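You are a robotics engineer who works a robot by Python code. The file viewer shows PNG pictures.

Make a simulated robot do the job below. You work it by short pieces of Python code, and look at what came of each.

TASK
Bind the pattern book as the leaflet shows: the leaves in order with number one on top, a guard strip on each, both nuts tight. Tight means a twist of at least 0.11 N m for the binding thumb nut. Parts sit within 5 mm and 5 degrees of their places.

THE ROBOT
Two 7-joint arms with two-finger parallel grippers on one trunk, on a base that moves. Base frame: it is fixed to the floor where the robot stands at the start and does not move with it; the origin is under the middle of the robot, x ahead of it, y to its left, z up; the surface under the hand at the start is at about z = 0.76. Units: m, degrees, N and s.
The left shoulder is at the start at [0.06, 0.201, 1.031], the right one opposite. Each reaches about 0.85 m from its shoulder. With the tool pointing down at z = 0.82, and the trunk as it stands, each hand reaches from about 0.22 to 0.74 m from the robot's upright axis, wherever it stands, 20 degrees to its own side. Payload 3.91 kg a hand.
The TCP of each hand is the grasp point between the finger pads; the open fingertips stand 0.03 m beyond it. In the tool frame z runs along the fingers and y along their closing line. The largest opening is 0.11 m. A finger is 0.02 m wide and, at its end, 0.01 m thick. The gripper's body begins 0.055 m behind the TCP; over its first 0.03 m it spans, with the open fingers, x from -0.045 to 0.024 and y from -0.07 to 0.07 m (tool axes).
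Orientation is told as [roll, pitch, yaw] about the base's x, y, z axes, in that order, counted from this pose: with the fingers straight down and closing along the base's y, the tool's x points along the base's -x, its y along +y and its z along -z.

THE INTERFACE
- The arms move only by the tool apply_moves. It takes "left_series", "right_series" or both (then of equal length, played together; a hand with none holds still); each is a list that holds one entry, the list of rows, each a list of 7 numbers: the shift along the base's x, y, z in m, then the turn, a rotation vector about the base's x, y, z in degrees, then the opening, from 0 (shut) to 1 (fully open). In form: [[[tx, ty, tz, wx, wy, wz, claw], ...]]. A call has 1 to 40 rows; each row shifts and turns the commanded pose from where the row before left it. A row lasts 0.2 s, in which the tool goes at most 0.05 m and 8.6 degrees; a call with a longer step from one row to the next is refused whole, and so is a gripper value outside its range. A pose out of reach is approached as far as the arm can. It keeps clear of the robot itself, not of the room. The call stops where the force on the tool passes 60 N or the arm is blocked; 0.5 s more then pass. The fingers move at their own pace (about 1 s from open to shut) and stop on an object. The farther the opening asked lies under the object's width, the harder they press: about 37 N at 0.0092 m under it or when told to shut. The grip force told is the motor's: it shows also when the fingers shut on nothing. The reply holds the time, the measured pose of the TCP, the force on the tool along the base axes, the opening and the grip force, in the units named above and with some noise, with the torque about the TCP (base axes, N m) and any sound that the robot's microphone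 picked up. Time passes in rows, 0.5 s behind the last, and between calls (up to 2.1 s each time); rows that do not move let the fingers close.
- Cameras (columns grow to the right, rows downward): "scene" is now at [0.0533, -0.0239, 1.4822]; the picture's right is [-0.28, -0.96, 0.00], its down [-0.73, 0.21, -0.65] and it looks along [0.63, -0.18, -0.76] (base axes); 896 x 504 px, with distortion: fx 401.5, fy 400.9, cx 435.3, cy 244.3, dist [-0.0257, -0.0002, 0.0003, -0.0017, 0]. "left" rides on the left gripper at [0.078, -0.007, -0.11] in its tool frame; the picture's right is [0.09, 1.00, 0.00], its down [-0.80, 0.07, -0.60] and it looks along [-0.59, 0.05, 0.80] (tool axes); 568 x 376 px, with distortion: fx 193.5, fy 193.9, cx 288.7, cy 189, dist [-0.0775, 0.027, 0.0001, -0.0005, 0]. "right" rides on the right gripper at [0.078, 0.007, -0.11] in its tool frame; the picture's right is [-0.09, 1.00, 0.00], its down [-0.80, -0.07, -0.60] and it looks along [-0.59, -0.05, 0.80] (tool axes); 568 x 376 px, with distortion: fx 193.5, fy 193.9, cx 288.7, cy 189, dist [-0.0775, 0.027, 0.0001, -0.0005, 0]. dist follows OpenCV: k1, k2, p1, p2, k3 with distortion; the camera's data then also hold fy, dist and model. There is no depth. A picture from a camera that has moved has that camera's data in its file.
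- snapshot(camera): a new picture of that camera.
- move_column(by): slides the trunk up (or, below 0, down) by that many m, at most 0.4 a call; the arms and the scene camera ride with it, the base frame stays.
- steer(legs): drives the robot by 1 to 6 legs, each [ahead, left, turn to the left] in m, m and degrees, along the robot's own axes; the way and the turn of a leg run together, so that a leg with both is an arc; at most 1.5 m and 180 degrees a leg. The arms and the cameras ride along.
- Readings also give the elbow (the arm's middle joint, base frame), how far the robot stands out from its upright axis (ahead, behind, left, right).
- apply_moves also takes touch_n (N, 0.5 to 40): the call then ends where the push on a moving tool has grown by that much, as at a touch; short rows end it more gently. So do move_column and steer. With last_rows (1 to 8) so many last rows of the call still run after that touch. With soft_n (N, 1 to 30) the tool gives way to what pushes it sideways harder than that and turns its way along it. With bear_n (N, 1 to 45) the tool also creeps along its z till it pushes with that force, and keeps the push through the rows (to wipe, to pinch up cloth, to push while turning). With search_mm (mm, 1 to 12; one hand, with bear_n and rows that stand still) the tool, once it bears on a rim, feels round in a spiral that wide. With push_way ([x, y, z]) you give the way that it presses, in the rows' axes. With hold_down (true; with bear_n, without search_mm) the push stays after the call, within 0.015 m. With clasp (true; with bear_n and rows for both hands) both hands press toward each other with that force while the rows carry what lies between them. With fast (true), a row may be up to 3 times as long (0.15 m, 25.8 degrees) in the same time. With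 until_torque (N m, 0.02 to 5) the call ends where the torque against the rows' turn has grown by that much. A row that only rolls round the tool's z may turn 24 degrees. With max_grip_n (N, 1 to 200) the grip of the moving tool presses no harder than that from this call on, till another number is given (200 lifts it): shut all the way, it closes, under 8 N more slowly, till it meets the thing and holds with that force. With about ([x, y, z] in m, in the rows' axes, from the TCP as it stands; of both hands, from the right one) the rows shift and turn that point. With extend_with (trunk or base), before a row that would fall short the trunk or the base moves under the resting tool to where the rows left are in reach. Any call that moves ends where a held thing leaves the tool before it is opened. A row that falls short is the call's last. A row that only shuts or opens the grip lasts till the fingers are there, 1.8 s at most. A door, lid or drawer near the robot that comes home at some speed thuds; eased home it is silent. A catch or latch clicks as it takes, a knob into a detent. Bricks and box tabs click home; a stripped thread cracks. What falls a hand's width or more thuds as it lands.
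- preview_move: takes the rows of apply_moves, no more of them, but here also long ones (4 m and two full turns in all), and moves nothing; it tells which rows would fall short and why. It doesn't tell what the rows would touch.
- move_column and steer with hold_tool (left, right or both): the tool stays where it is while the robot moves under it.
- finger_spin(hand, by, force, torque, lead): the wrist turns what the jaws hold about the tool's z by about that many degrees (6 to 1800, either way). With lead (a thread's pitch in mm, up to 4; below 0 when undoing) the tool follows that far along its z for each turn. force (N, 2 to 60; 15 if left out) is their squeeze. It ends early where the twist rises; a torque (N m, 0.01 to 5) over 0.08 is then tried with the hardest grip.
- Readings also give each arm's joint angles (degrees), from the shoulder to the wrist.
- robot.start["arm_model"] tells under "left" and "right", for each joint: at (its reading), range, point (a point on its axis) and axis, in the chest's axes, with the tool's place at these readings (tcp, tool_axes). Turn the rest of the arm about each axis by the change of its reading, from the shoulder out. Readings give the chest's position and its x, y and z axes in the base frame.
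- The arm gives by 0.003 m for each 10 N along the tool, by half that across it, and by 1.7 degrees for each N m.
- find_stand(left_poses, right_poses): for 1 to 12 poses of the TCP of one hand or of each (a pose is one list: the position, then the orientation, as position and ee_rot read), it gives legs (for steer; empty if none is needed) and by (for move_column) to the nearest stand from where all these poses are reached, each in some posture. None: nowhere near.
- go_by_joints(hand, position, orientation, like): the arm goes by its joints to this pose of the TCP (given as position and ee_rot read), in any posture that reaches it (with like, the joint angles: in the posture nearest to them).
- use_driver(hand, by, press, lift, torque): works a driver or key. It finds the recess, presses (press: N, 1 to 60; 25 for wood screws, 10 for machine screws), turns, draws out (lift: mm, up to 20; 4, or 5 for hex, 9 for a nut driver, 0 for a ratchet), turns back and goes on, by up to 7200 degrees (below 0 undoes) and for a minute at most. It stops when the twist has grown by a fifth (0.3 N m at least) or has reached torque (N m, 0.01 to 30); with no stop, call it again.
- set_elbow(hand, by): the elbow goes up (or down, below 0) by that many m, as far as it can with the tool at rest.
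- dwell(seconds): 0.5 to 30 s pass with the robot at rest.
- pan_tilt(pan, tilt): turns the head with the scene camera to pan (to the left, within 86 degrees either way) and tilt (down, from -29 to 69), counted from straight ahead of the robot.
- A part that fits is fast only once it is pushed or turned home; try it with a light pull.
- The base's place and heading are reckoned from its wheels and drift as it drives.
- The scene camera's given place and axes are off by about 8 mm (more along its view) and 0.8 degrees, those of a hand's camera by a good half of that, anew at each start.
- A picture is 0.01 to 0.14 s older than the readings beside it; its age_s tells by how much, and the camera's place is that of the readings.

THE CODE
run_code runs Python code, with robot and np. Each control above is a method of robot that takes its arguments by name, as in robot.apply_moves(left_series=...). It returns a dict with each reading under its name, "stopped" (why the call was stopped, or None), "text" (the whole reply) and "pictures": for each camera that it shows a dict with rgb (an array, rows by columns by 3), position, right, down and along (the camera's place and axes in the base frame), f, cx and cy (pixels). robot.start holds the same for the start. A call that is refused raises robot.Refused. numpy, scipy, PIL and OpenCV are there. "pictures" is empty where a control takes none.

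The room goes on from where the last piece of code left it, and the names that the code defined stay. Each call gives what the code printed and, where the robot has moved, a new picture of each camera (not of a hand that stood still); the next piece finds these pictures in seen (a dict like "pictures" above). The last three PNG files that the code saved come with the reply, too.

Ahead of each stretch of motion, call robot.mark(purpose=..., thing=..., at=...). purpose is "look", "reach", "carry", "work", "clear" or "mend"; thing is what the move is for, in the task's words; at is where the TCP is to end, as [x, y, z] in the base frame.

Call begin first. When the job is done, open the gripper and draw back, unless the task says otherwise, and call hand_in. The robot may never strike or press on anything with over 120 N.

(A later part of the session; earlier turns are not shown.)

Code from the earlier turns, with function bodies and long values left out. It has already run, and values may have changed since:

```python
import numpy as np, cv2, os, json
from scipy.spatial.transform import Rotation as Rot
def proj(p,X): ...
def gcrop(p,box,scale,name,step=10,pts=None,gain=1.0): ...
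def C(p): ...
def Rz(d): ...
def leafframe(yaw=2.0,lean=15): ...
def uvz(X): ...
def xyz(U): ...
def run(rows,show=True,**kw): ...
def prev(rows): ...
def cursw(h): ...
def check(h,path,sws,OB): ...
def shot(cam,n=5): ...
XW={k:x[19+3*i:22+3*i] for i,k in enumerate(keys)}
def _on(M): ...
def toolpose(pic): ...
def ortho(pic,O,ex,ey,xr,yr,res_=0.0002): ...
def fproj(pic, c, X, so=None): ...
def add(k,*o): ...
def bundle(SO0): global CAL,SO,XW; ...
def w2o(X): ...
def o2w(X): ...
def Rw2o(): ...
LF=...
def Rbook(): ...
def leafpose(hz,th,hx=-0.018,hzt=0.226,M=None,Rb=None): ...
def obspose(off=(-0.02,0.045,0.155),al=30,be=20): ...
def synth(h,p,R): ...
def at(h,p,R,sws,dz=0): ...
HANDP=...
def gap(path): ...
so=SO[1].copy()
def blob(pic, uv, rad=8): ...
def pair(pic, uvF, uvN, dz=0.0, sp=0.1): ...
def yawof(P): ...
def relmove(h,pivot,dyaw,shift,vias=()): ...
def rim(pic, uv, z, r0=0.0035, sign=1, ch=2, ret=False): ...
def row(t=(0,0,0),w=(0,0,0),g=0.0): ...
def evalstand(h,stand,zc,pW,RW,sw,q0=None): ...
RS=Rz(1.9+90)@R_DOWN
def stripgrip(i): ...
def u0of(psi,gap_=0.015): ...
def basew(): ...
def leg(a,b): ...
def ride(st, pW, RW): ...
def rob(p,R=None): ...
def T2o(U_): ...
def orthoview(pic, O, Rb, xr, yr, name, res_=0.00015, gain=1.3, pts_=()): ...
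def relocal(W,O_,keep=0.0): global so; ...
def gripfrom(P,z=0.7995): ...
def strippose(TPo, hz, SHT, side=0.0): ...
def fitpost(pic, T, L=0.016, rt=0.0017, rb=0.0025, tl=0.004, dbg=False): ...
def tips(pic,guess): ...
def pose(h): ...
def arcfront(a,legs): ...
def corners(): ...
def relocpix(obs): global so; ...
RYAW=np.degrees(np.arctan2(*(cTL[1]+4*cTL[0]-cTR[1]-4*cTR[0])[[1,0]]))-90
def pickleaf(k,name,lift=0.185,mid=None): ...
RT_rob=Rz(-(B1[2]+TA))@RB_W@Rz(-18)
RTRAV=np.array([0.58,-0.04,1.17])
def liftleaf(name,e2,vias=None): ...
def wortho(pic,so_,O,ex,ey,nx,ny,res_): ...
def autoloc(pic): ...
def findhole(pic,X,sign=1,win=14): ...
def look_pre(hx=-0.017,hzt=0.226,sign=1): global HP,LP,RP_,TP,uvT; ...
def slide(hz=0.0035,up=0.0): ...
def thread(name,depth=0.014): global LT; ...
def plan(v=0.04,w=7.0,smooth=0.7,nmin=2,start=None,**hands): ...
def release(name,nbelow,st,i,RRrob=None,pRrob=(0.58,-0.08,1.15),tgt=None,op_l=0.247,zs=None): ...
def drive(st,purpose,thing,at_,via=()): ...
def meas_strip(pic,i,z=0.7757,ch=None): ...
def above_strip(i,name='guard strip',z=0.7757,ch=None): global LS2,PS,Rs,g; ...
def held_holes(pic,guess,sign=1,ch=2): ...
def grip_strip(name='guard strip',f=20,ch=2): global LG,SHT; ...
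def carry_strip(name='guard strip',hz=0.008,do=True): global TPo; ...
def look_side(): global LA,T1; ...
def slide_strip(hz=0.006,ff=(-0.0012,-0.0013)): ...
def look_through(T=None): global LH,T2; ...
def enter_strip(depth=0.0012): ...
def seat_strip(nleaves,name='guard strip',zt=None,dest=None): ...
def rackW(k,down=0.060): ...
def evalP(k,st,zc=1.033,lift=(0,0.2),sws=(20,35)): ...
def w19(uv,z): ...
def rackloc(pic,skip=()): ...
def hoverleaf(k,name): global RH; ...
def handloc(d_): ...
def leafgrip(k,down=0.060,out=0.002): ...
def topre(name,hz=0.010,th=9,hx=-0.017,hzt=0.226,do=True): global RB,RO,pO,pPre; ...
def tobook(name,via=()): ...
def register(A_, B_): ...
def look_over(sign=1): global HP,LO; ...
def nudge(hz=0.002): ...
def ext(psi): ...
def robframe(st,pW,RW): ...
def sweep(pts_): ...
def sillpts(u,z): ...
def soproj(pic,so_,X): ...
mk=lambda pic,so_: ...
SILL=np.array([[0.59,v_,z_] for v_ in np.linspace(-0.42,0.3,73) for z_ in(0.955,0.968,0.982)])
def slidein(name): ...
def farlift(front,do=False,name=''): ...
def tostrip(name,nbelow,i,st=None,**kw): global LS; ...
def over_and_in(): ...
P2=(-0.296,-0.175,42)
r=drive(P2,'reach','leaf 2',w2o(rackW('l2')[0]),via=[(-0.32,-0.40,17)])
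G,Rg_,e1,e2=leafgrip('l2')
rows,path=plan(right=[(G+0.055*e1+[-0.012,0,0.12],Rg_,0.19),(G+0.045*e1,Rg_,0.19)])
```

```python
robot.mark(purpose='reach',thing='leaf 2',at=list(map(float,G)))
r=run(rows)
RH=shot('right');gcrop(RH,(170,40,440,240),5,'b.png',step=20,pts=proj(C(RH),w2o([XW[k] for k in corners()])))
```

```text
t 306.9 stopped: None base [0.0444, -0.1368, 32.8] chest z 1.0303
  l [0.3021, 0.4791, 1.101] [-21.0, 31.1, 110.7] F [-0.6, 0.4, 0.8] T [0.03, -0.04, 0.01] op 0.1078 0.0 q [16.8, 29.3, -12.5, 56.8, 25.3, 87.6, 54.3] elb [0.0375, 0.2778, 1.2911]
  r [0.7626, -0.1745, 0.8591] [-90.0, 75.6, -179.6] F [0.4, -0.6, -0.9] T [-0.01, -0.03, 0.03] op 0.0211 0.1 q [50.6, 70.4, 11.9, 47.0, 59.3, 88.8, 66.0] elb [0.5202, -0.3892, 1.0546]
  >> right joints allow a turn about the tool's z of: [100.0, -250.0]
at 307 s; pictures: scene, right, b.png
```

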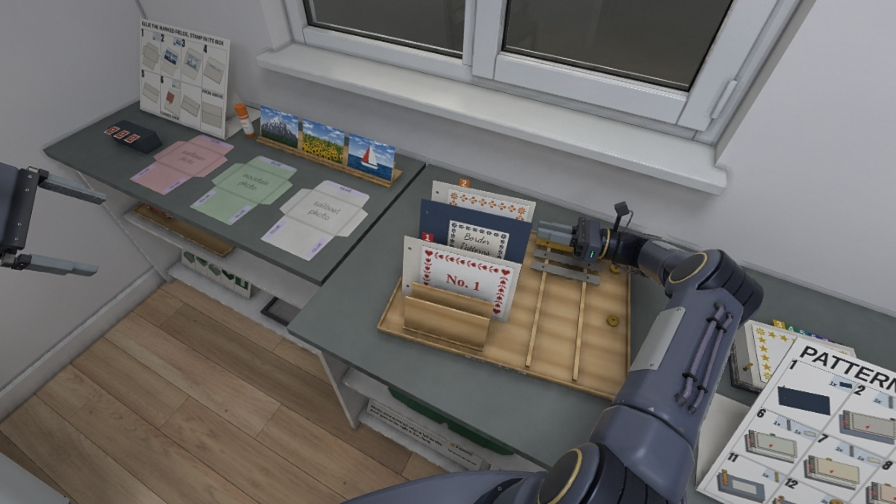

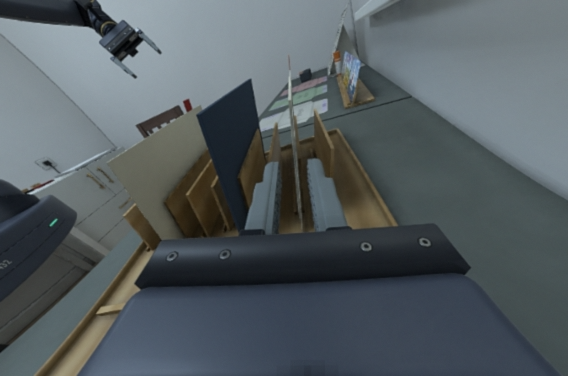

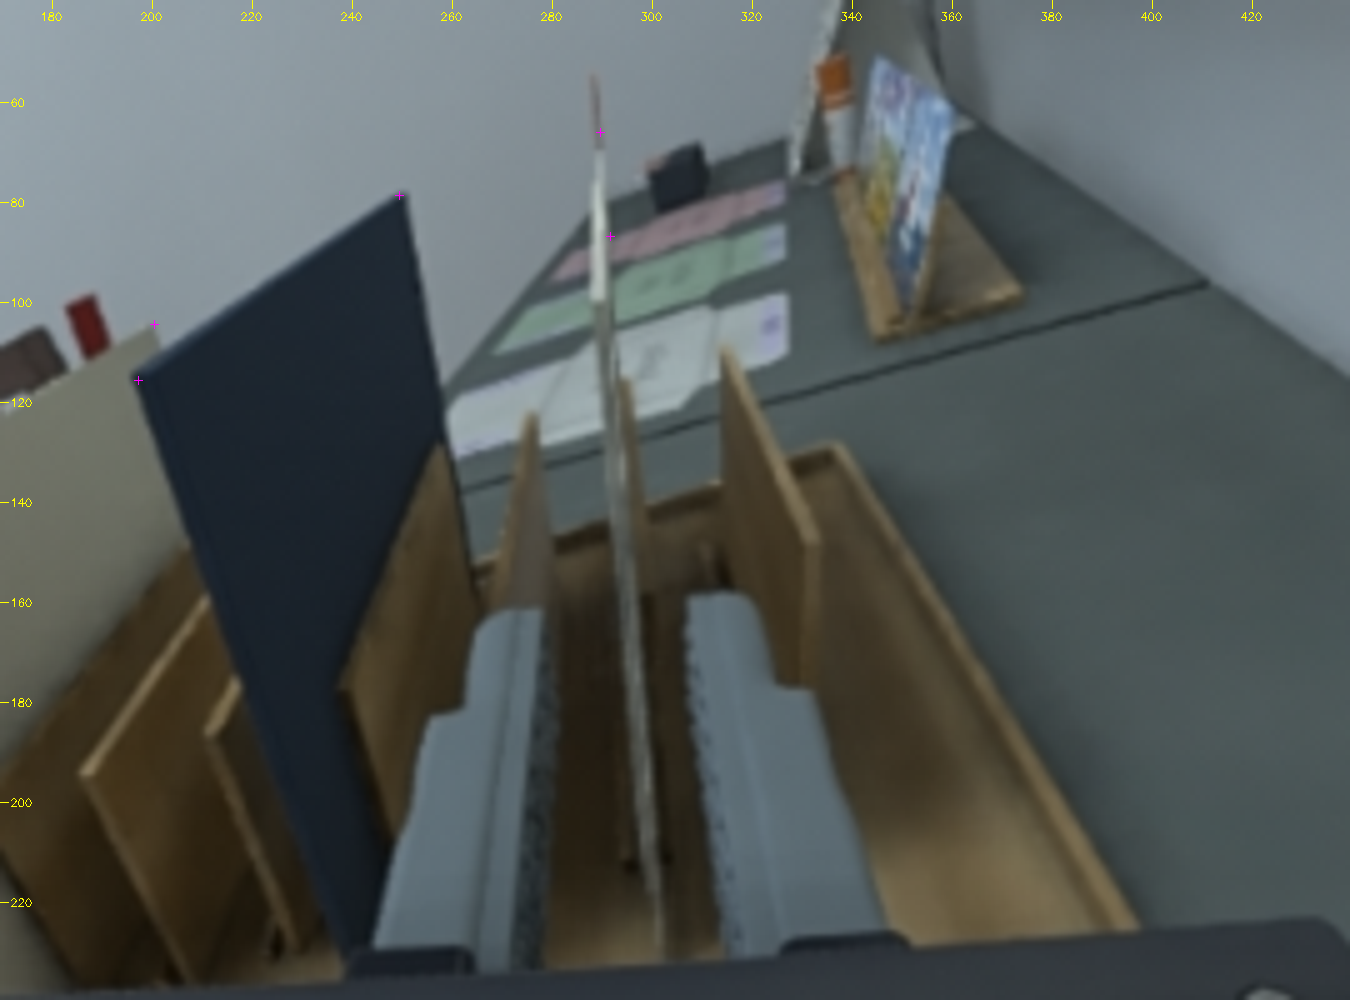

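```python
RHcv=shot('right',8);so_RHcv=np.array(so).copy();Scv=shot('scene',8)
r=slidein('leaf 2')
rows=farlift('cv')
```

```text
t 308.3 stopped: None base [0.0444, -0.1368, 32.8] chest z 1.0303
  l [0.3019, 0.4792, 1.101] [-21.0, 31.1, 110.7] F [0.0, 0.8, -0.2] T [-0.01, -0.03, 0.0] op 0.1078 0.1 q [16.8, 29.3, -12.5, 56.8, 25.3, 87.6, 54.3] elb [0.0375, 0.2778, 1.2911]
  r [0.7634, -0.1319, 0.8575] [-89.8, 75.3, -179.3] F [-1.0, 0.1, 0.7] T [0.03, 0.01, 0.11] op 0.0021 37.4 q [47.2, 70.6, 12.8, 49.6, 60.2, 84.0, 65.0] elb [0.523, -0.3728, 1.0565]
  >> right joints allow a turn about the tool's z of: [110.0, -250.0]
  right sw 20 clear [0.319 0.299 0.075 0.055 0.067] err 0.0 qmin [-3. 36. -2. 49. 62. 80. 64.] qmax [ 44.  70.   5.  71.  69.  87. 149.]
  right sw 20 clear [0.11  0.09  0.115 0.258 0.325] err 0.0 qmin [-3. 36. -2. 49. 62. 80. 64.] qmax [ 44.  70.   5.  71.  69.  87. 149.]
gap 0.169
bottom z 0.768 behind front leaf 0.069, before own slot 0.000; top u 0.413
bottom z 0.781 behind front leaf 0.069, before own slot 0.000; top u 0.416
bottom z 0.806 behind front leaf 0.068, before own slot 0.001; top u 0.421
bottom z 0.839 behind front leaf 0.065, before own slot 0.004; top u 0.421
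bottom z 0.871 behind front leaf 0.061, before own slot 0.008; top u 0.419
bottom z 0.904 behind front leaf 0.056, before own slot 0.013; top u 0.417
bottom z 0.937 behind front leaf 0.048, before own slot 0.021; top u 0.417
bottom z 0.966 behind front leaf 0.035, before own slot 0.033; top u 0.413
bottom z 0.979 behind front leaf 0.009, before own slot 0.060; top u 0.396
bottom z 0.987 behind front leaf -0.025, before own slot 0.094; top u 0.373
bottom z 0.997 behind front leaf -0.059, before own slot 0.127; top u 0.349
bottom z 1.007 behind front leaf -0.093, before own slot 0.162; top u 0.324
preview: every row is in reach
at 308 s; pictures: scene, right
```

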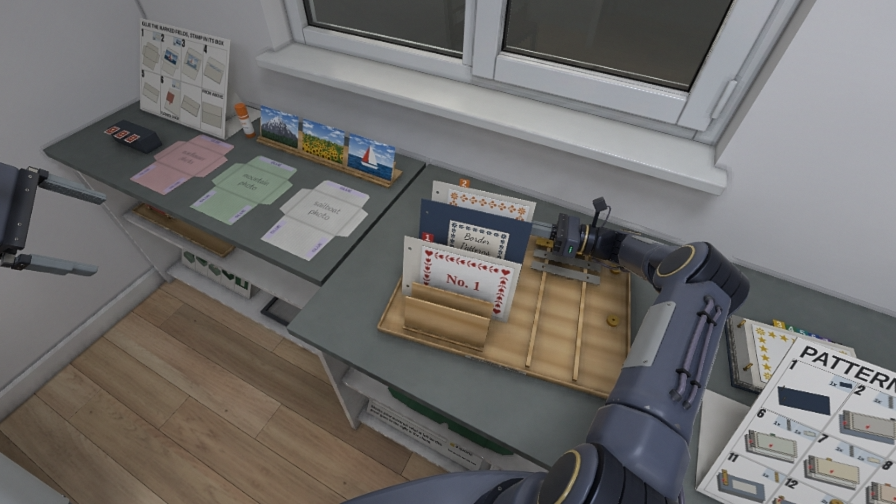

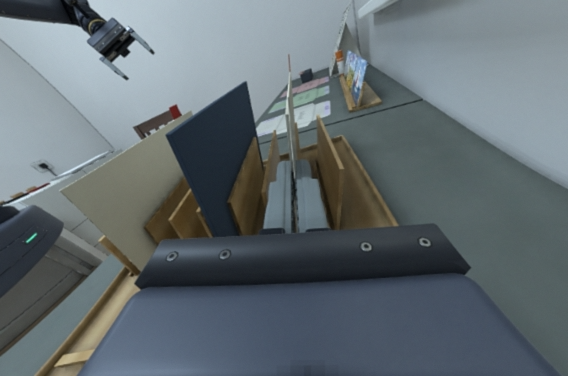

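```python
robot.mark(purpose='carry',thing='leaf 2',at=list(map(float,rob(RTRAV,RT_rob)[0])))
r=run(rows);LEFT=['l1','cv']
B1=(-0.250,-0.83,8.3)
for via in ([(-0.325,-0.42,22)],[(-0.335,-0.45,24)]):
    pts_=[basew()]+[np.array(v_) for v_ in via]+[np.array(B1)];lg=[leg(a_,b_) for a_,b_ in zip(pts_[:-1],pts_[1:])]
    print(via,sweep(pts_),arcfront(basew(),lg))
```

```text
t 312.7 stopped: None base [0.0444, -0.1368, 32.8] chest z 1.0303
  l [0.3012, 0.4801, 1.0997] [-21.0, 31.1, 110.7] F [-0.4, -0.4, 0.2] T [0.0, -0.01, 0.04] op 0.1078 0.0 q [16.8, 29.3, -12.5, 56.9, 25.3, 87.6, 54.2] elb [0.0375, 0.2778, 1.2911]
  r [0.5535, 0.146, 1.1737] [-80.4, 17.8, -145.5] F [0.5, 0.4, -0.4] T [-0.06, -0.06, -0.01] op 0.0021 36.9 q [5.0, 39.8, 13.6, 66.1, 54.2, 74.9, 152.4] elb [0.439, -0.246, 1.2699]
  >> right joints allow a turn about the tool's z of: [20.0, -360.0]
[(-0.325, -0.42, 22)] 0.082 (np.float64(0.0222), array([-0.25, -0.83,  8.3 ]))
[(-0.335, -0.45, 24)] 0.082 (np.float64(0.022), array([-0.25, -0.83,  8.3 ]))
at 313 s; pictures: scene, right
```

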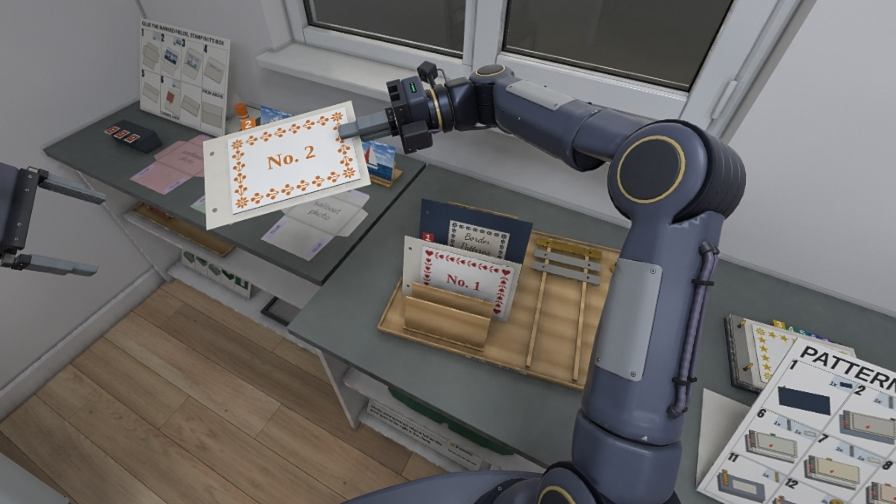

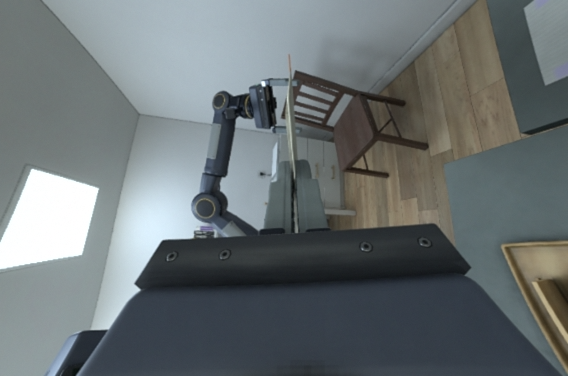

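```python
tobook('leaf 2',via=[(-0.335,-0.43,23)])
rows=topre('leaf 2',do=False)
```

```text
[[-0.175, -0.189, -19.198], [-0.026, -0.409, -14.7]] (np.float64(0.022), array([-0.25, -0.83,  8.3 ]))
t 316.8 stopped: None base [-0.0233, -0.7811, -0.6] chest z 1.0309
  l [0.5296, -0.4046, 1.1013] [-20.9, 31.1, 77.6] F [0.0, 0.4, -0.1] T [-0.04, -0.02, 0.04] op 0.1078 0.0 q [16.8, 29.3, -12.5, 56.9, 25.3, 87.6, 54.3] elb [0.1997, -0.433, 1.2914]
  r [0.5586, -0.8232, 1.1734] [-80.2, 17.8, -178.3] F [0.1, -0.5, 0.4] T [-0.06, -0.02, -0.01] op 0.0021 36.4 q [4.9, 40.1, 13.5, 65.5, 54.0, 75.6, 152.7] elb [0.2508, -1.0858, 1.2688]
[-0.251  -0.8246  8.7979]
15 patches
base [-0.2567 -0.8302  8.2086] moved by [-0.0057 -0.0056 -0.5894] res [ 0.   0.   0.2 -0.   0.  -0.   0.  -0.1  0.1  0.1  0.   0.  -0.  -0.1 -0.   0.  -0.   0.1 -0.1  0.  -0.1  0.   0.  -0.  -0.1 -0.  -0.1  0.1  0.1  0. ]
gap 0.065
  left sw 15 clear [0.148 0.128 0.036 0.08  0.072] err 0.0 qmin [15. 29. -9. 39. 23. 63. 54.] qmax [19. 66. -5. 57. 25. 87. 60.]
  right sw 20 clear [0.073 0.053 0.063 0.13  0.119] err 0.0 qmin [ -3.  40.  -2.  26.  61.  81. 150.] qmax [  9.  89.   0.  65.  63.  85. 160.]
preview: every row is in reach
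leaf to leaflet 0.056
at 317 s; pictures: scene, right, left
```

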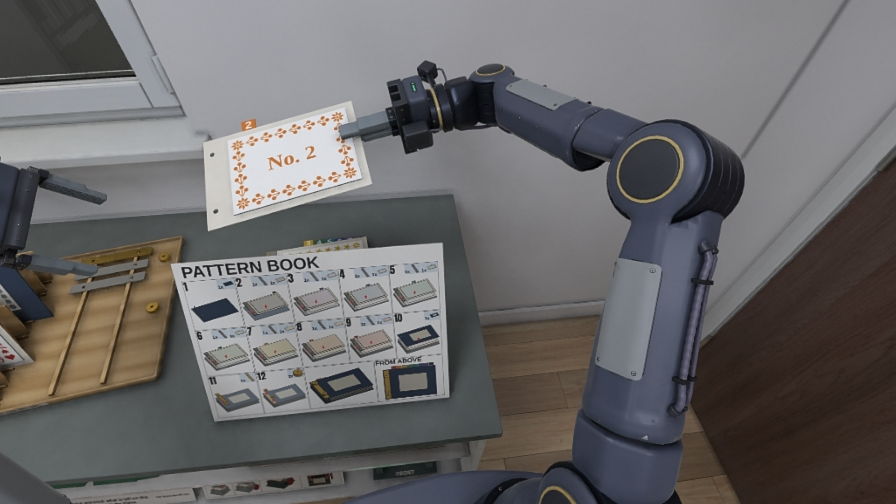

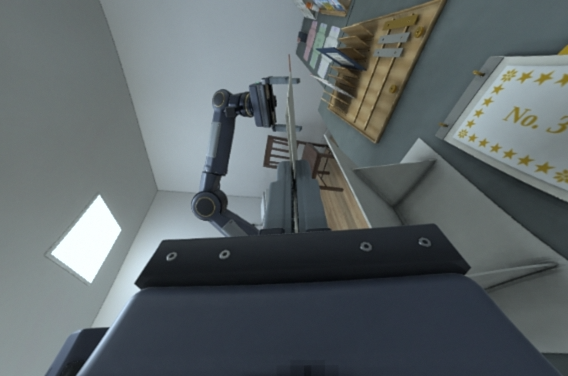

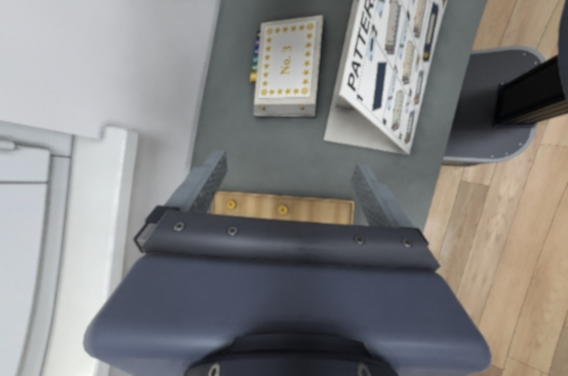

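```python
r=topre('leaf 2',hz=0.011); look_pre()
```

```text
gap 0.065
  left sw 15 clear [0.148 0.128 0.036 0.08  0.072] err 0.0 qmin [15. 29. -9. 39. 23. 63. 54.] qmax [19. 66. -5. 57. 25. 87. 60.]
  right sw 20 clear [0.073 0.053 0.063 0.13  0.119] err 0.0 qmin [ -3.  40.  -2.  26.  61.  81. 150.] qmax [  9.  88.   0.  65.  63.  85. 161.]
preview: every row is in reach
leaf to leaflet 0.057
t 320.6 stopped: None base [-0.0233, -0.781, -0.6] chest z 1.0319
  l [0.669, -0.5155, 0.8386] [-20.9, 31.0, 77.6] F [-0.4, -1.1, -0.4] T [-0.05, -0.02, -0.01] op 0.1078 0.0 q [14.2, 65.5, -8.2, 44.4, 28.5, 62.8, 52.6] elb [0.3372, -0.4604, 1.1377]
  r [0.654, -0.831, 0.8556] [-81.1, 0.0, 178.6] F [-0.1, -0.2, -0.4] T [-0.03, 0.05, 0.0] op 0.0021 37.1 q [10.9, 86.9, 9.3, 29.2, 51.4, 81.9, 154.6] elb [0.3662, -1.0464, 1.028]
  >> left joints allow a turn about the tool's z of: [240.0, -130.0]
  >> right joints allow a turn about the tool's z of: [20.0, -330.0]
11.702289654734912 29.78975384300329
tips [[0.695, -0.5829, 0.809], [0.595, -0.5801, 0.809]] -1.61 holes [[0.693, -0.6119, 0.8181], [0.5931, -0.6089, 0.8181]] -1.76 rim [(np.float64(3.39), np.float64(0.12)), (np.float64(3.46), np.float64(0.13))] in tool [[0.0336, 0.003, 0.2232], [-0.0664, 0.0027, 0.2239]]
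at 321 s; pictures: scene, right, left, a.png, b.png
```

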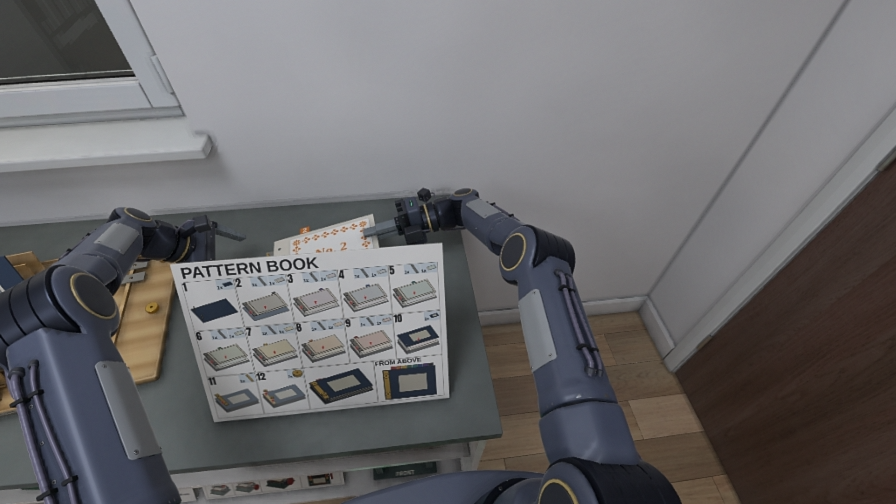

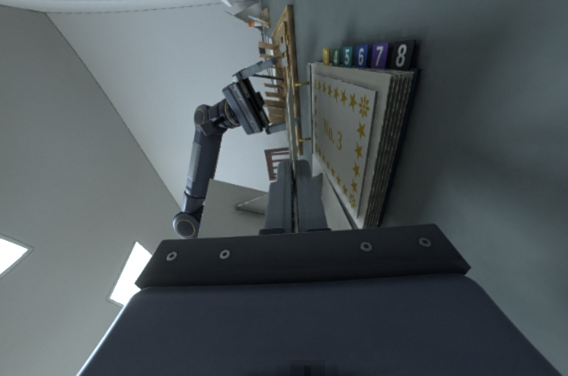

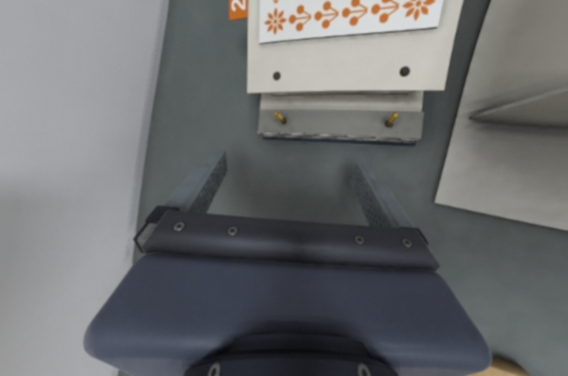

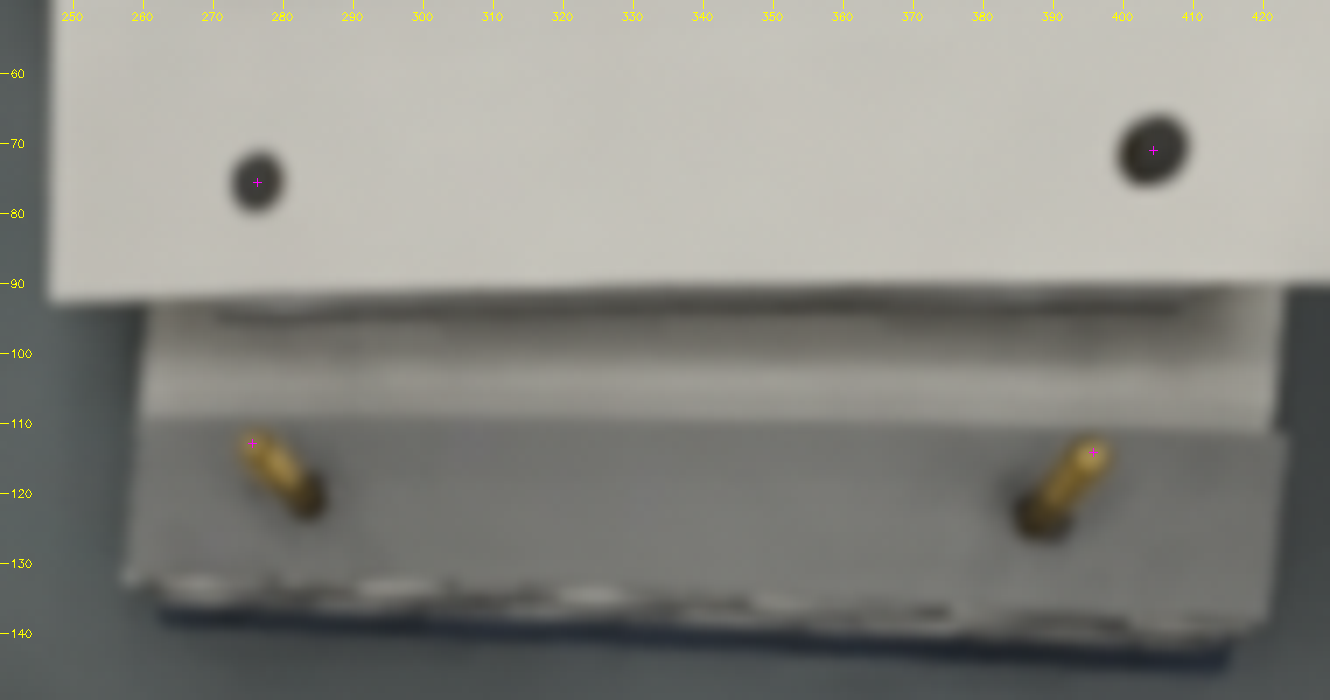

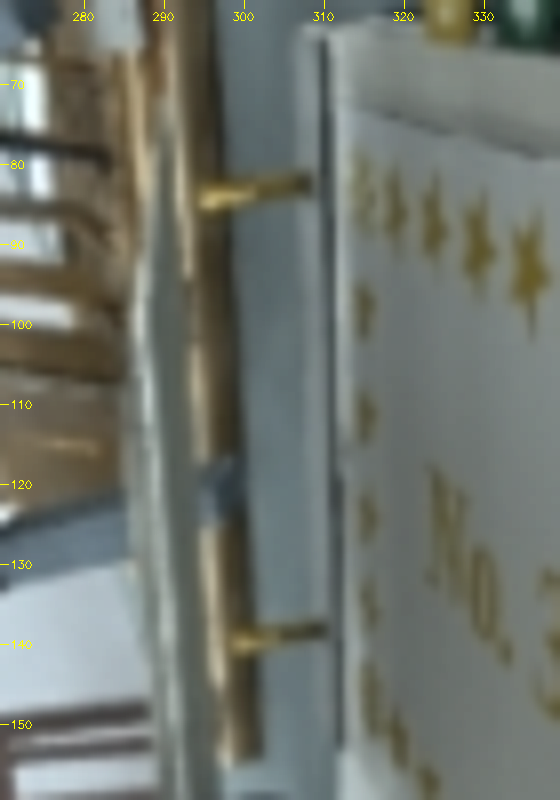

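```python
r=slide(0.0035,0.0); look_over()
```

```text
t 322.0 stopped: None base [-0.0233, -0.781, -0.6] chest z 1.0319
  l [0.6686, -0.515, 0.8393] [-20.9, 31.0, 77.6] F [-0.2, 0.5, -1.0] T [-0.01, 0.06, 0.02] op 0.1078 0.1 q [14.2, 65.5, -8.2, 44.4, 28.5, 62.8, 52.6] elb [0.3372, -0.4604, 1.1377]
  r [0.6563, -0.8022, 0.8488] [-81.1, 0.0, 178.6] F [-0.3, 0.0, -0.8] T [-0.05, -0.01, 0.01] op 0.0021 37.5 q [8.6, 89.1, 9.8, 27.6, 51.8, 79.7, 155.0] elb [0.37, -1.0336, 1.0203]
  >> right joints allow a turn about the tool's z of: [10.0, -330.0]
cam moved [-0.4  0.5 -0.6]
background shift mm [[-1.01, -0.05, -0.0], [0.28, 0.31, 0.0], [-0.17, -0.12, -0.0]]
holes - tips mm [[0.53, -0.23, 1.78], [0.54, 0.13, 1.78]] rim [(np.float64(3.14), np.float64(0.1)), (np.float64(3.34), np.float64(0.1))]
at 322 s; pictures: scene, right, a.png
```

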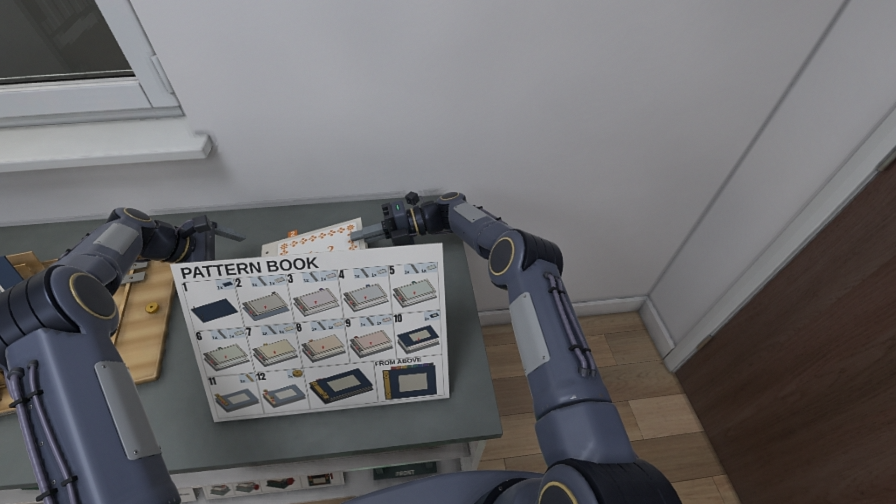

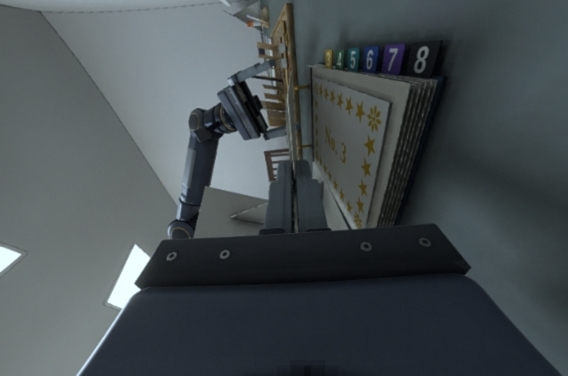

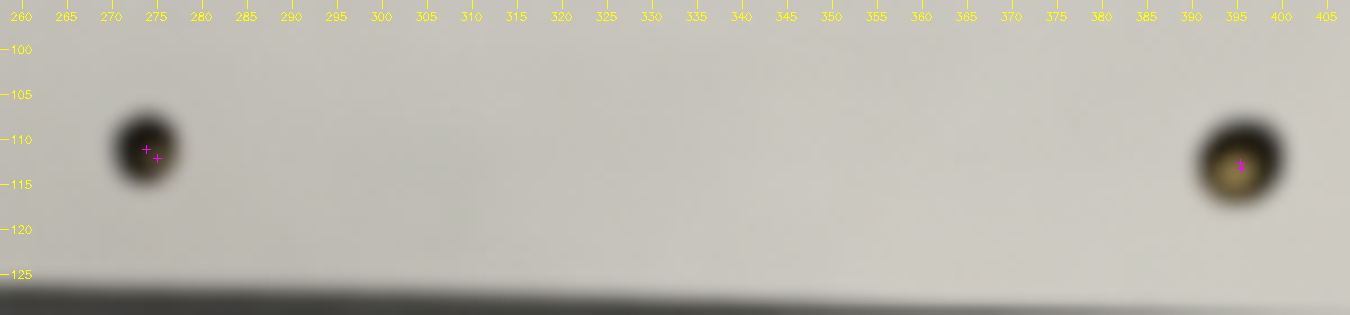

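```python
r=thread('leaf 2',0.012)
for st in [(-0.255,-0.58,-10),(-0.262,-0.57,-14),(-0.268,-0.56,-18),(-0.273,-0.55,-22)]:
  print(st,round(ext(st[2])+st[0],3))
  for i in (7,8,9):
    print('  ',i,[evalstand('left',st,1.03,stripgrip(i)+[0,0,dz],RS,12,[23,54,-28,59,8,56,64])[0].round(0)[3] for dz in (0,0.125)])
  q,e,cl=evalstand('left',st,1.03,[0.682,-0.575,0.815],Rot.from_euler('xyz',[0,0,-1],degrees=True).as_matrix()@np.diag([-1,1,-1]),12,[-8,65,-11,57,-10,59,23]);print('   place',q.round(0),cl.round(3))
```

```text
t 323.4 stopped: None base [-0.0233, -0.781, -0.6] chest z 1.0319
  l [0.6687, -0.515, 0.8393] [-20.9, 31.0, 77.6] F [-0.9, 0.1, -0.7] T [0.01, 0.02, 0.03] op 0.1078 0.1 q [14.2, 65.5, -8.2, 44.4, 28.5, 62.8, 52.6] elb [0.3372, -0.4604, 1.1377]
  r [0.6562, -0.8006, 0.8357] [-81.0, 0.0, 178.6] F [-0.2, -0.2, -0.4] T [-0.04, -0.04, -0.03] op 0.0021 37.0 q [8.9, 91.3, 9.7, 25.3, 51.6, 80.3, 154.8] elb [0.3683, -1.032, 1.0045]
  >> right joints allow a turn about the tool's z of: [10.0, -330.0]
(-0.255, -0.58, -10) 0.016
   7 [np.float64(38.0), np.float64(34.0)]
   8 [np.float64(2.0), np.float64(2.0)]
   9 [np.float64(2.0), np.float64(2.0)]
   place [ -7.  65.  -9.  57. -14.  60.  27.] [0.122 0.102 0.035 0.101]
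(-0.262, -0.57, -14) 0.017
   7 [np.float64(41.0), np.float64(37.0)]
   8 [np.float64(14.0), np.float64(2.0)]
   9 [np.float64(2.0), np.float64(2.0)]
   place [ -4.  63.  -9.  59. -14.  59.  28.] [0.124 0.104 0.038 0.101]
(-0.268, -0.56, -18) 0.018
   7 [np.float64(45.0), np.float64(41.0)]
   8 [np.float64(22.0), np.float64(14.0)]
   9 [np.float64(2.0), np.float64(2.0)]
   place [ -1.  61.  -9.  61. -14.  58.  29.] [0.127 0.107 0.041 0.101]
(-0.273, -0.55, -22) 0.02
   7 [np.float64(48.0), np.float64(44.0)]
   8 [np.float64(28.0), np.float64(21.0)]
   9 [np.float64(2.0), np.float64(2.0)]
   place [  3.  59.  -9.  63. -14.  57.  29.] [0.13  0.111 0.044 0.101]
at 323 s; pictures: scene, right, a.png
```

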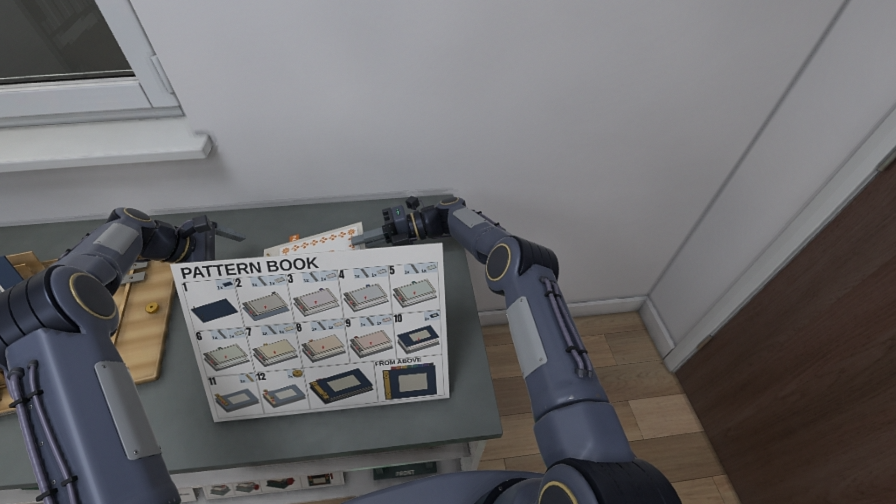

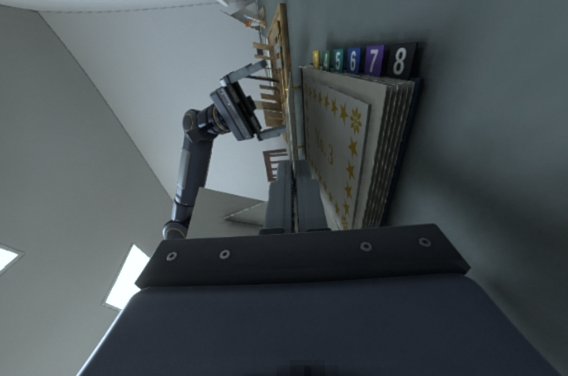

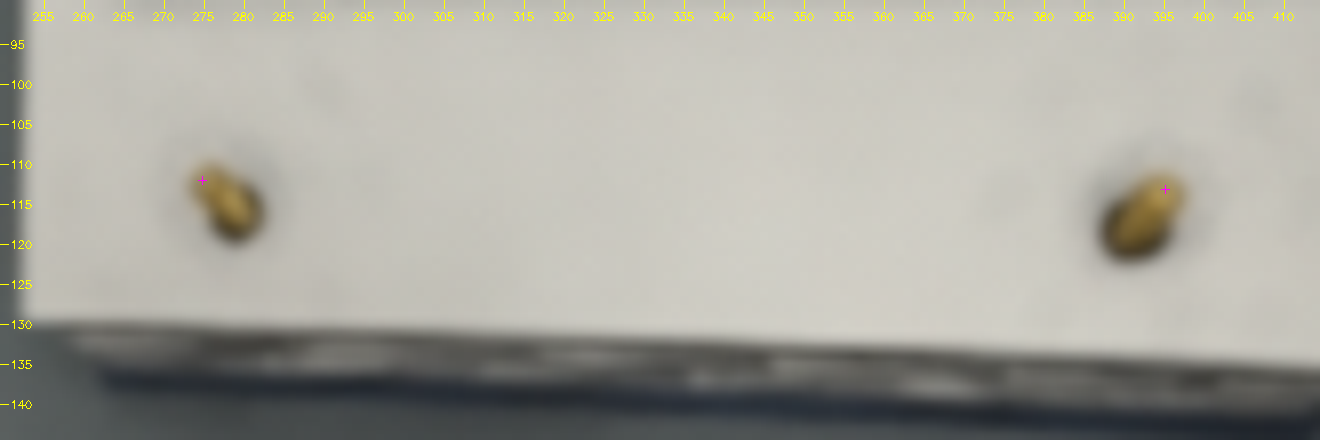

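```python
def rackcloud():
    P=[]
    e1,e2,n=leafframe(RYAW,14.6)
    for k in LEFT:
        TR=XW[k+' TR'];TL=XW[k+' TL']
        for a in np.linspace(0,1,12):
            for d_ in(0,0.04,0.08): P.append(TR+(TL-TR)*a-d_*e2)
    return uvz(np.array(P)) 
def ridecheck(st,hov,RH_,cloud,via=()):
    pr,Rr=robframe(st,hov,RH_);S_=basew().copy();m=9;pts_=[basew()]+[np.array(v_) for v_ in via]+[np.array(st)];tr=[]
    for a_,b_ in zip(pts_[:-1],pts_[1:]):
        l=leg(a_,b_)
        for i in range(21):
            E=(pr+HANDP@Rr.T)@Rz(S_[2]).T+[S_[0],S_[1],0];m=min(m,np.linalg.norm(cloud[:,None]-E[None],axis=2).min())
            if i%5==0: tr.append((Rz(S_[2])@pr+[S_[0],S_[1],0]).round(3).tolist())
            if i<20: S_[2]+=l[2]/40;S_[:2]+=(Rz(S_[2])@[l[0]/20,l[1]/20,0])[:2];S_[2]+=l[2]/40
    return round(m,3),tr
print(uvz(np.array([XW[k] for k in corners()])))
B7=(-0.263,-0.57,-14)
print(ridecheck(B7,stripgrip(7)+[0,-0.005,0.125],RS,rackcloud()),arcfront(basew(),[leg(basew(),np.array(B7))]))
evalP('l1',(-0.29,-0.13,8.3),sws=(36,45))
```

```text
[[ 0.2139  0.151   0.9169]
 [ 0.255  -0.0818  0.9172]
 [ 0.3213  0.1696  0.9234]
 [ 0.3636 -0.0673  0.9224]]
(np.float64(0.061), [[0.196, -0.187, 0.925], [0.245, -0.169, 0.925], [0.295, -0.156, 0.925], [0.347, -0.148, 0.925], [0.399, -0.146, 0.925]]) (np.float64(0.0158), array([ -0.263,  -0.57 , -14.   ]))
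l1 (-0.29, -0.13, 8.3) 0 36 [21. 72. 15. 77. 56. 71. 52.] 0.0 [0.083 0.063 0.058]
l1 (-0.29, -0.13, 8.3) 0 45 [26. 74. 24. 77. 47. 67. 56.] 0.0 [0.07  0.05  0.041]
l1 (-0.29, -0.13, 8.3) 0.2 36 [14. 55. 20. 71. 57. 74. 76.] 0.0 [0.175 0.155 0.114]
l1 (-0.29, -0.13, 8.3) 0.2 45 [19. 57. 30. 71. 49. 70. 80.] 0.0 [0.154 0.134 0.099]
at 323 s; pictures: none, as the robot has not moved
```

```python
tostrip('leaf 2',6,7,st=B7,pRrob=(0.56,-0.06,1.15))
```

```text
left sw 12 clear [0.145 0.125 0.032 0.081 0.091] err 0.0 qmin [ 14.  49.  -8.  41. -12.  63.  53.] qmax [31. 66. -6. 47. 28. 79. 81.]
  right sw 20 clear [0.075 0.055 0.07  0.09  0.099] err 0.0 qmin [ 2. 40. -1. 23. 60. 85. 81.] qmax [ 10.  90.   0.  74.  70.  86. 154.]
preview: every row is in reach
t 329.5 stopped: None base [-0.0233, -0.781, -0.6] chest z 1.0318
  l [0.5192, -0.211, 0.9252] [0.0, 0.2, 113.2] F [-0.5, -0.5, 0.0] T [0.0, 0.0, -0.02] op 0.0267 0.0 q [22.5, 51.8, -32.1, 40.6, 10.0, 78.6, 72.2] elb [0.2856, -0.4101, 1.1923]
  r [0.5352, -0.8452, 1.1499] [-90.2, 75.1, -179.1] F [-0.3, -0.4, 0.3] T [0.02, 0.02, 0.0] op 0.0203 0.0 q [18.6, 42.4, 27.8, 74.0, 54.2, 75.3, 87.3] elb [0.2488, -1.1353, 1.2421]
  >> left joints allow a turn about the tool's z of: [260.0, -110.0]
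  >> right joints allow a turn about the tool's z of: [90.0, -320.0]
[[-0.019, 0.261, -22.209]] (np.float64(0.0158), array([ -0.263,  -0.57 , -14.   ]))
t 331.8 stopped: None base [0.008, -0.5159, -22.9] chest z 1.032
  l [0.7253, -0.2009, 0.9242] [0.1, 0.2, 91.0] F [0.9, -0.5, -0.6] T [-0.02, 0.01, 0.0] op 0.0267 0.1 q [22.5, 51.8, -32.1, 40.6, 10.0, 78.6, 72.1] elb [0.4345, -0.2984, 1.1929]
  r [0.5018, -0.7938, 1.1487] [-90.1, 74.9, 158.9] F [0.0, 0.4, -0.1] T [0.02, -0.03, 0.02] op 0.0203 0.0 q [18.6, 42.5, 27.8, 73.9, 54.2, 75.4, 87.3] elb [0.1284, -0.9537, 1.2399]
[ -0.2664  -0.5634 -14.0914]
15 patches
base [ -0.2648  -0.5609 -14.3083] moved by [ 0.0016  0.0025 -0.2169] res [-0.3  0.1 -0.1 -0.1  0.  -0.1 -0.2  0.   0.  -0.   0.1 -0.1 -0.1  0.   0.  -0.   0.1 -0.  -0.1  0.1  0.  -0.   0.2 -0.1  0.   0.   0.1  0.   0.3 -0. ]
strip [[0.7228, -0.1703, 0.7757], [0.7247, -0.2701, 0.7757]] len 0.0998 yaw 91.13 vs model mm [[-3.7, -2.0], [-1.1, 0.3]]
t 333.3 stopped: None base [0.0079, -0.5161, -22.9] chest z 1.032
  l [0.7214, -0.1984, 0.8161] [0.1, 0.2, 91.1] F [0.7, -0.1, 0.6] T [0.01, -0.02, 0.01] op 0.0267 0.0 q [25.6, 59.0, -30.4, 46.1, 11.6, 65.7, 70.8] elb [0.4546, -0.2957, 1.1537]
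  r [0.5018, -0.794, 1.1487] [-90.1, 74.9, 158.9] F [-0.4, 0.1, 0.2] T [0.0, -0.02, 0.0] op 0.0203 0.1 q [18.6, 42.5, 27.8, 73.9, 54.2, 75.4, 87.3] elb [0.1299, -0.9544, 1.2428]
  >> left joints allow a turn about the tool's z of: [260.0, -110.0]
strip [[0.7228, -0.1691, 0.7757], [0.725, -0.2691, 0.7757]] len 0.1001 yaw 91.26 vs model mm [[-3.7, -0.8], [-0.8, 1.2]]
left to go mm [  1.3  -0.1 -17.1] deg [ 0.18 -0.15  0.1 ]
at 333 s; pictures: scene, right, left, a.png
```

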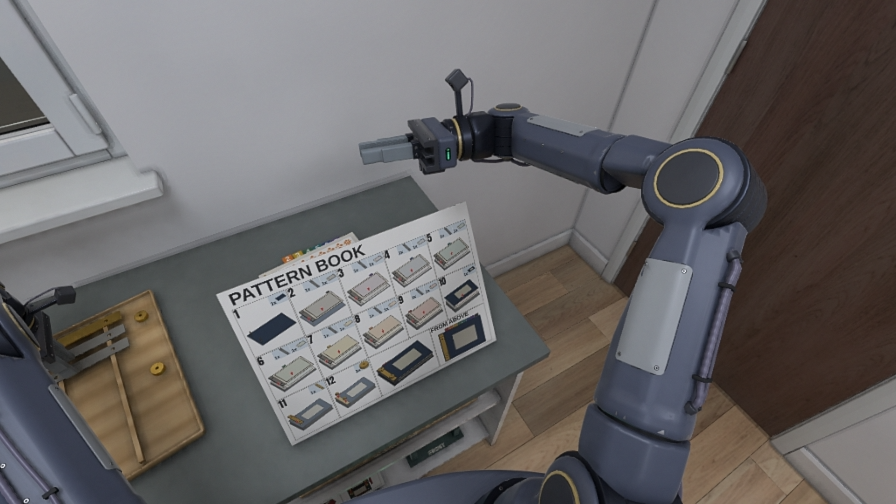

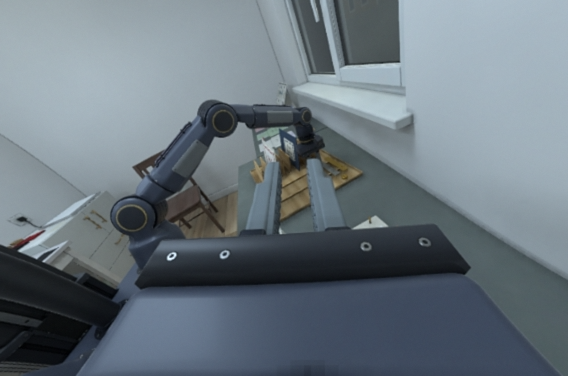

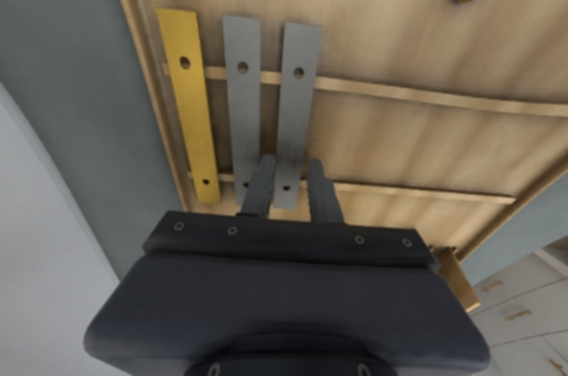

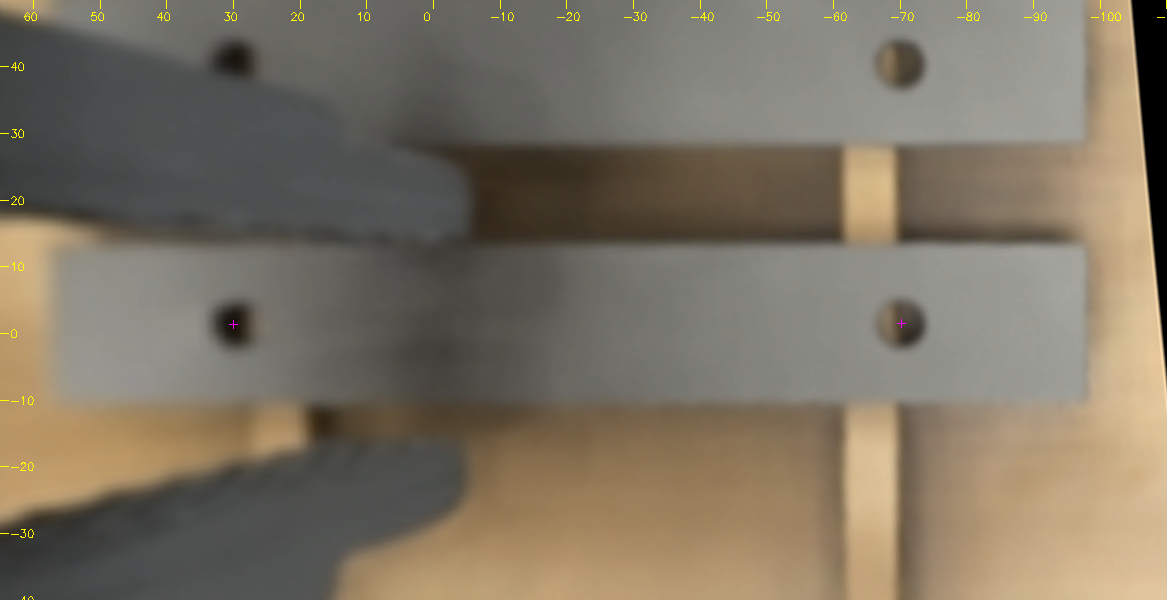

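```python
grip_strip();r=carry_strip();look_side();print(cursw('left'),cursw('right'))
```

```text
t 335.0 stopped: None base [0.0079, -0.516, -22.9] chest z 1.032
  l [0.7234, -0.1996, 0.7999] [-0.1, -0.1, 91.1] F [0.1, 0.4, -0.4] T [-0.01, 0.0, -0.01] op 0.0231 17.6 q [26.1, 60.9, -30.2, 45.6, 11.7, 64.1, 71.1] elb [0.4567, -0.2973, 1.1422]
  r [0.5018, -0.794, 1.1486] [-90.2, 75.0, 158.8] F [0.7, 0.2, 0.4] T [0.0, -0.02, 0.0] op 0.0203 0.0 q [18.6, 42.5, 27.8, 73.9, 54.2, 75.4, 87.3] elb [0.1299, -0.9544, 1.2428]
  >> left joints allow a turn about the tool's z of: [260.0, -110.0]
rim [([287.1, 199.5], np.float64(3.05), np.float64(0.08)), ([301.5, 77.3], np.float64(3.69), np.float64(0.05))]
holes in tool [[-0.0309, -0.0, 0.0238], [0.0691, -0.0, 0.0237]]
  left sw 10 clear [0.165 0.146 0.062 0.094 0.084] err 0.0 qmin [ -2.  49. -12.  45. -12.  57.  23.] qmax [ 34.  59.  -7.  67. -11.  68.  80.]
preview: every row is in reach
t 339.8 stopped: None base [0.0079, -0.516, -22.9] chest z 1.0313
  l [0.6652, -0.5211, 0.838] [-0.3, -0.1, -1.4] F [-0.1, 0.2, -0.4] T [0.0, 0.0, 0.01] op 0.0231 17.9 q [-2.7, 55.8, -14.1, 66.4, -9.7, 56.8, 21.3] elb [0.4211, -0.4157, 1.2163]
  r [0.5008, -0.7947, 1.1492] [-90.3, 75.0, 158.6] F [0.6, 0.4, 0.3] T [-0.01, 0.01, 0.03] op 0.0203 0.1 q [18.6, 42.4, 27.8, 73.9, 54.2, 75.4, 87.3] elb [0.1299, -0.9544, 1.2428]
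  >> left joints allow a turn about the tool's z of: [210.0, -180.0]
tips [[0.6927, -0.5802, 0.807], [0.5927, -0.5777, 0.807]] -1.45 vs model mm [[-2.3, 0.2, 0.0], [-1.2, -0.1, 0.0]]
8.359925269407848 39.608488386301495
at 340 s; pictures: scene, left, a.png
```

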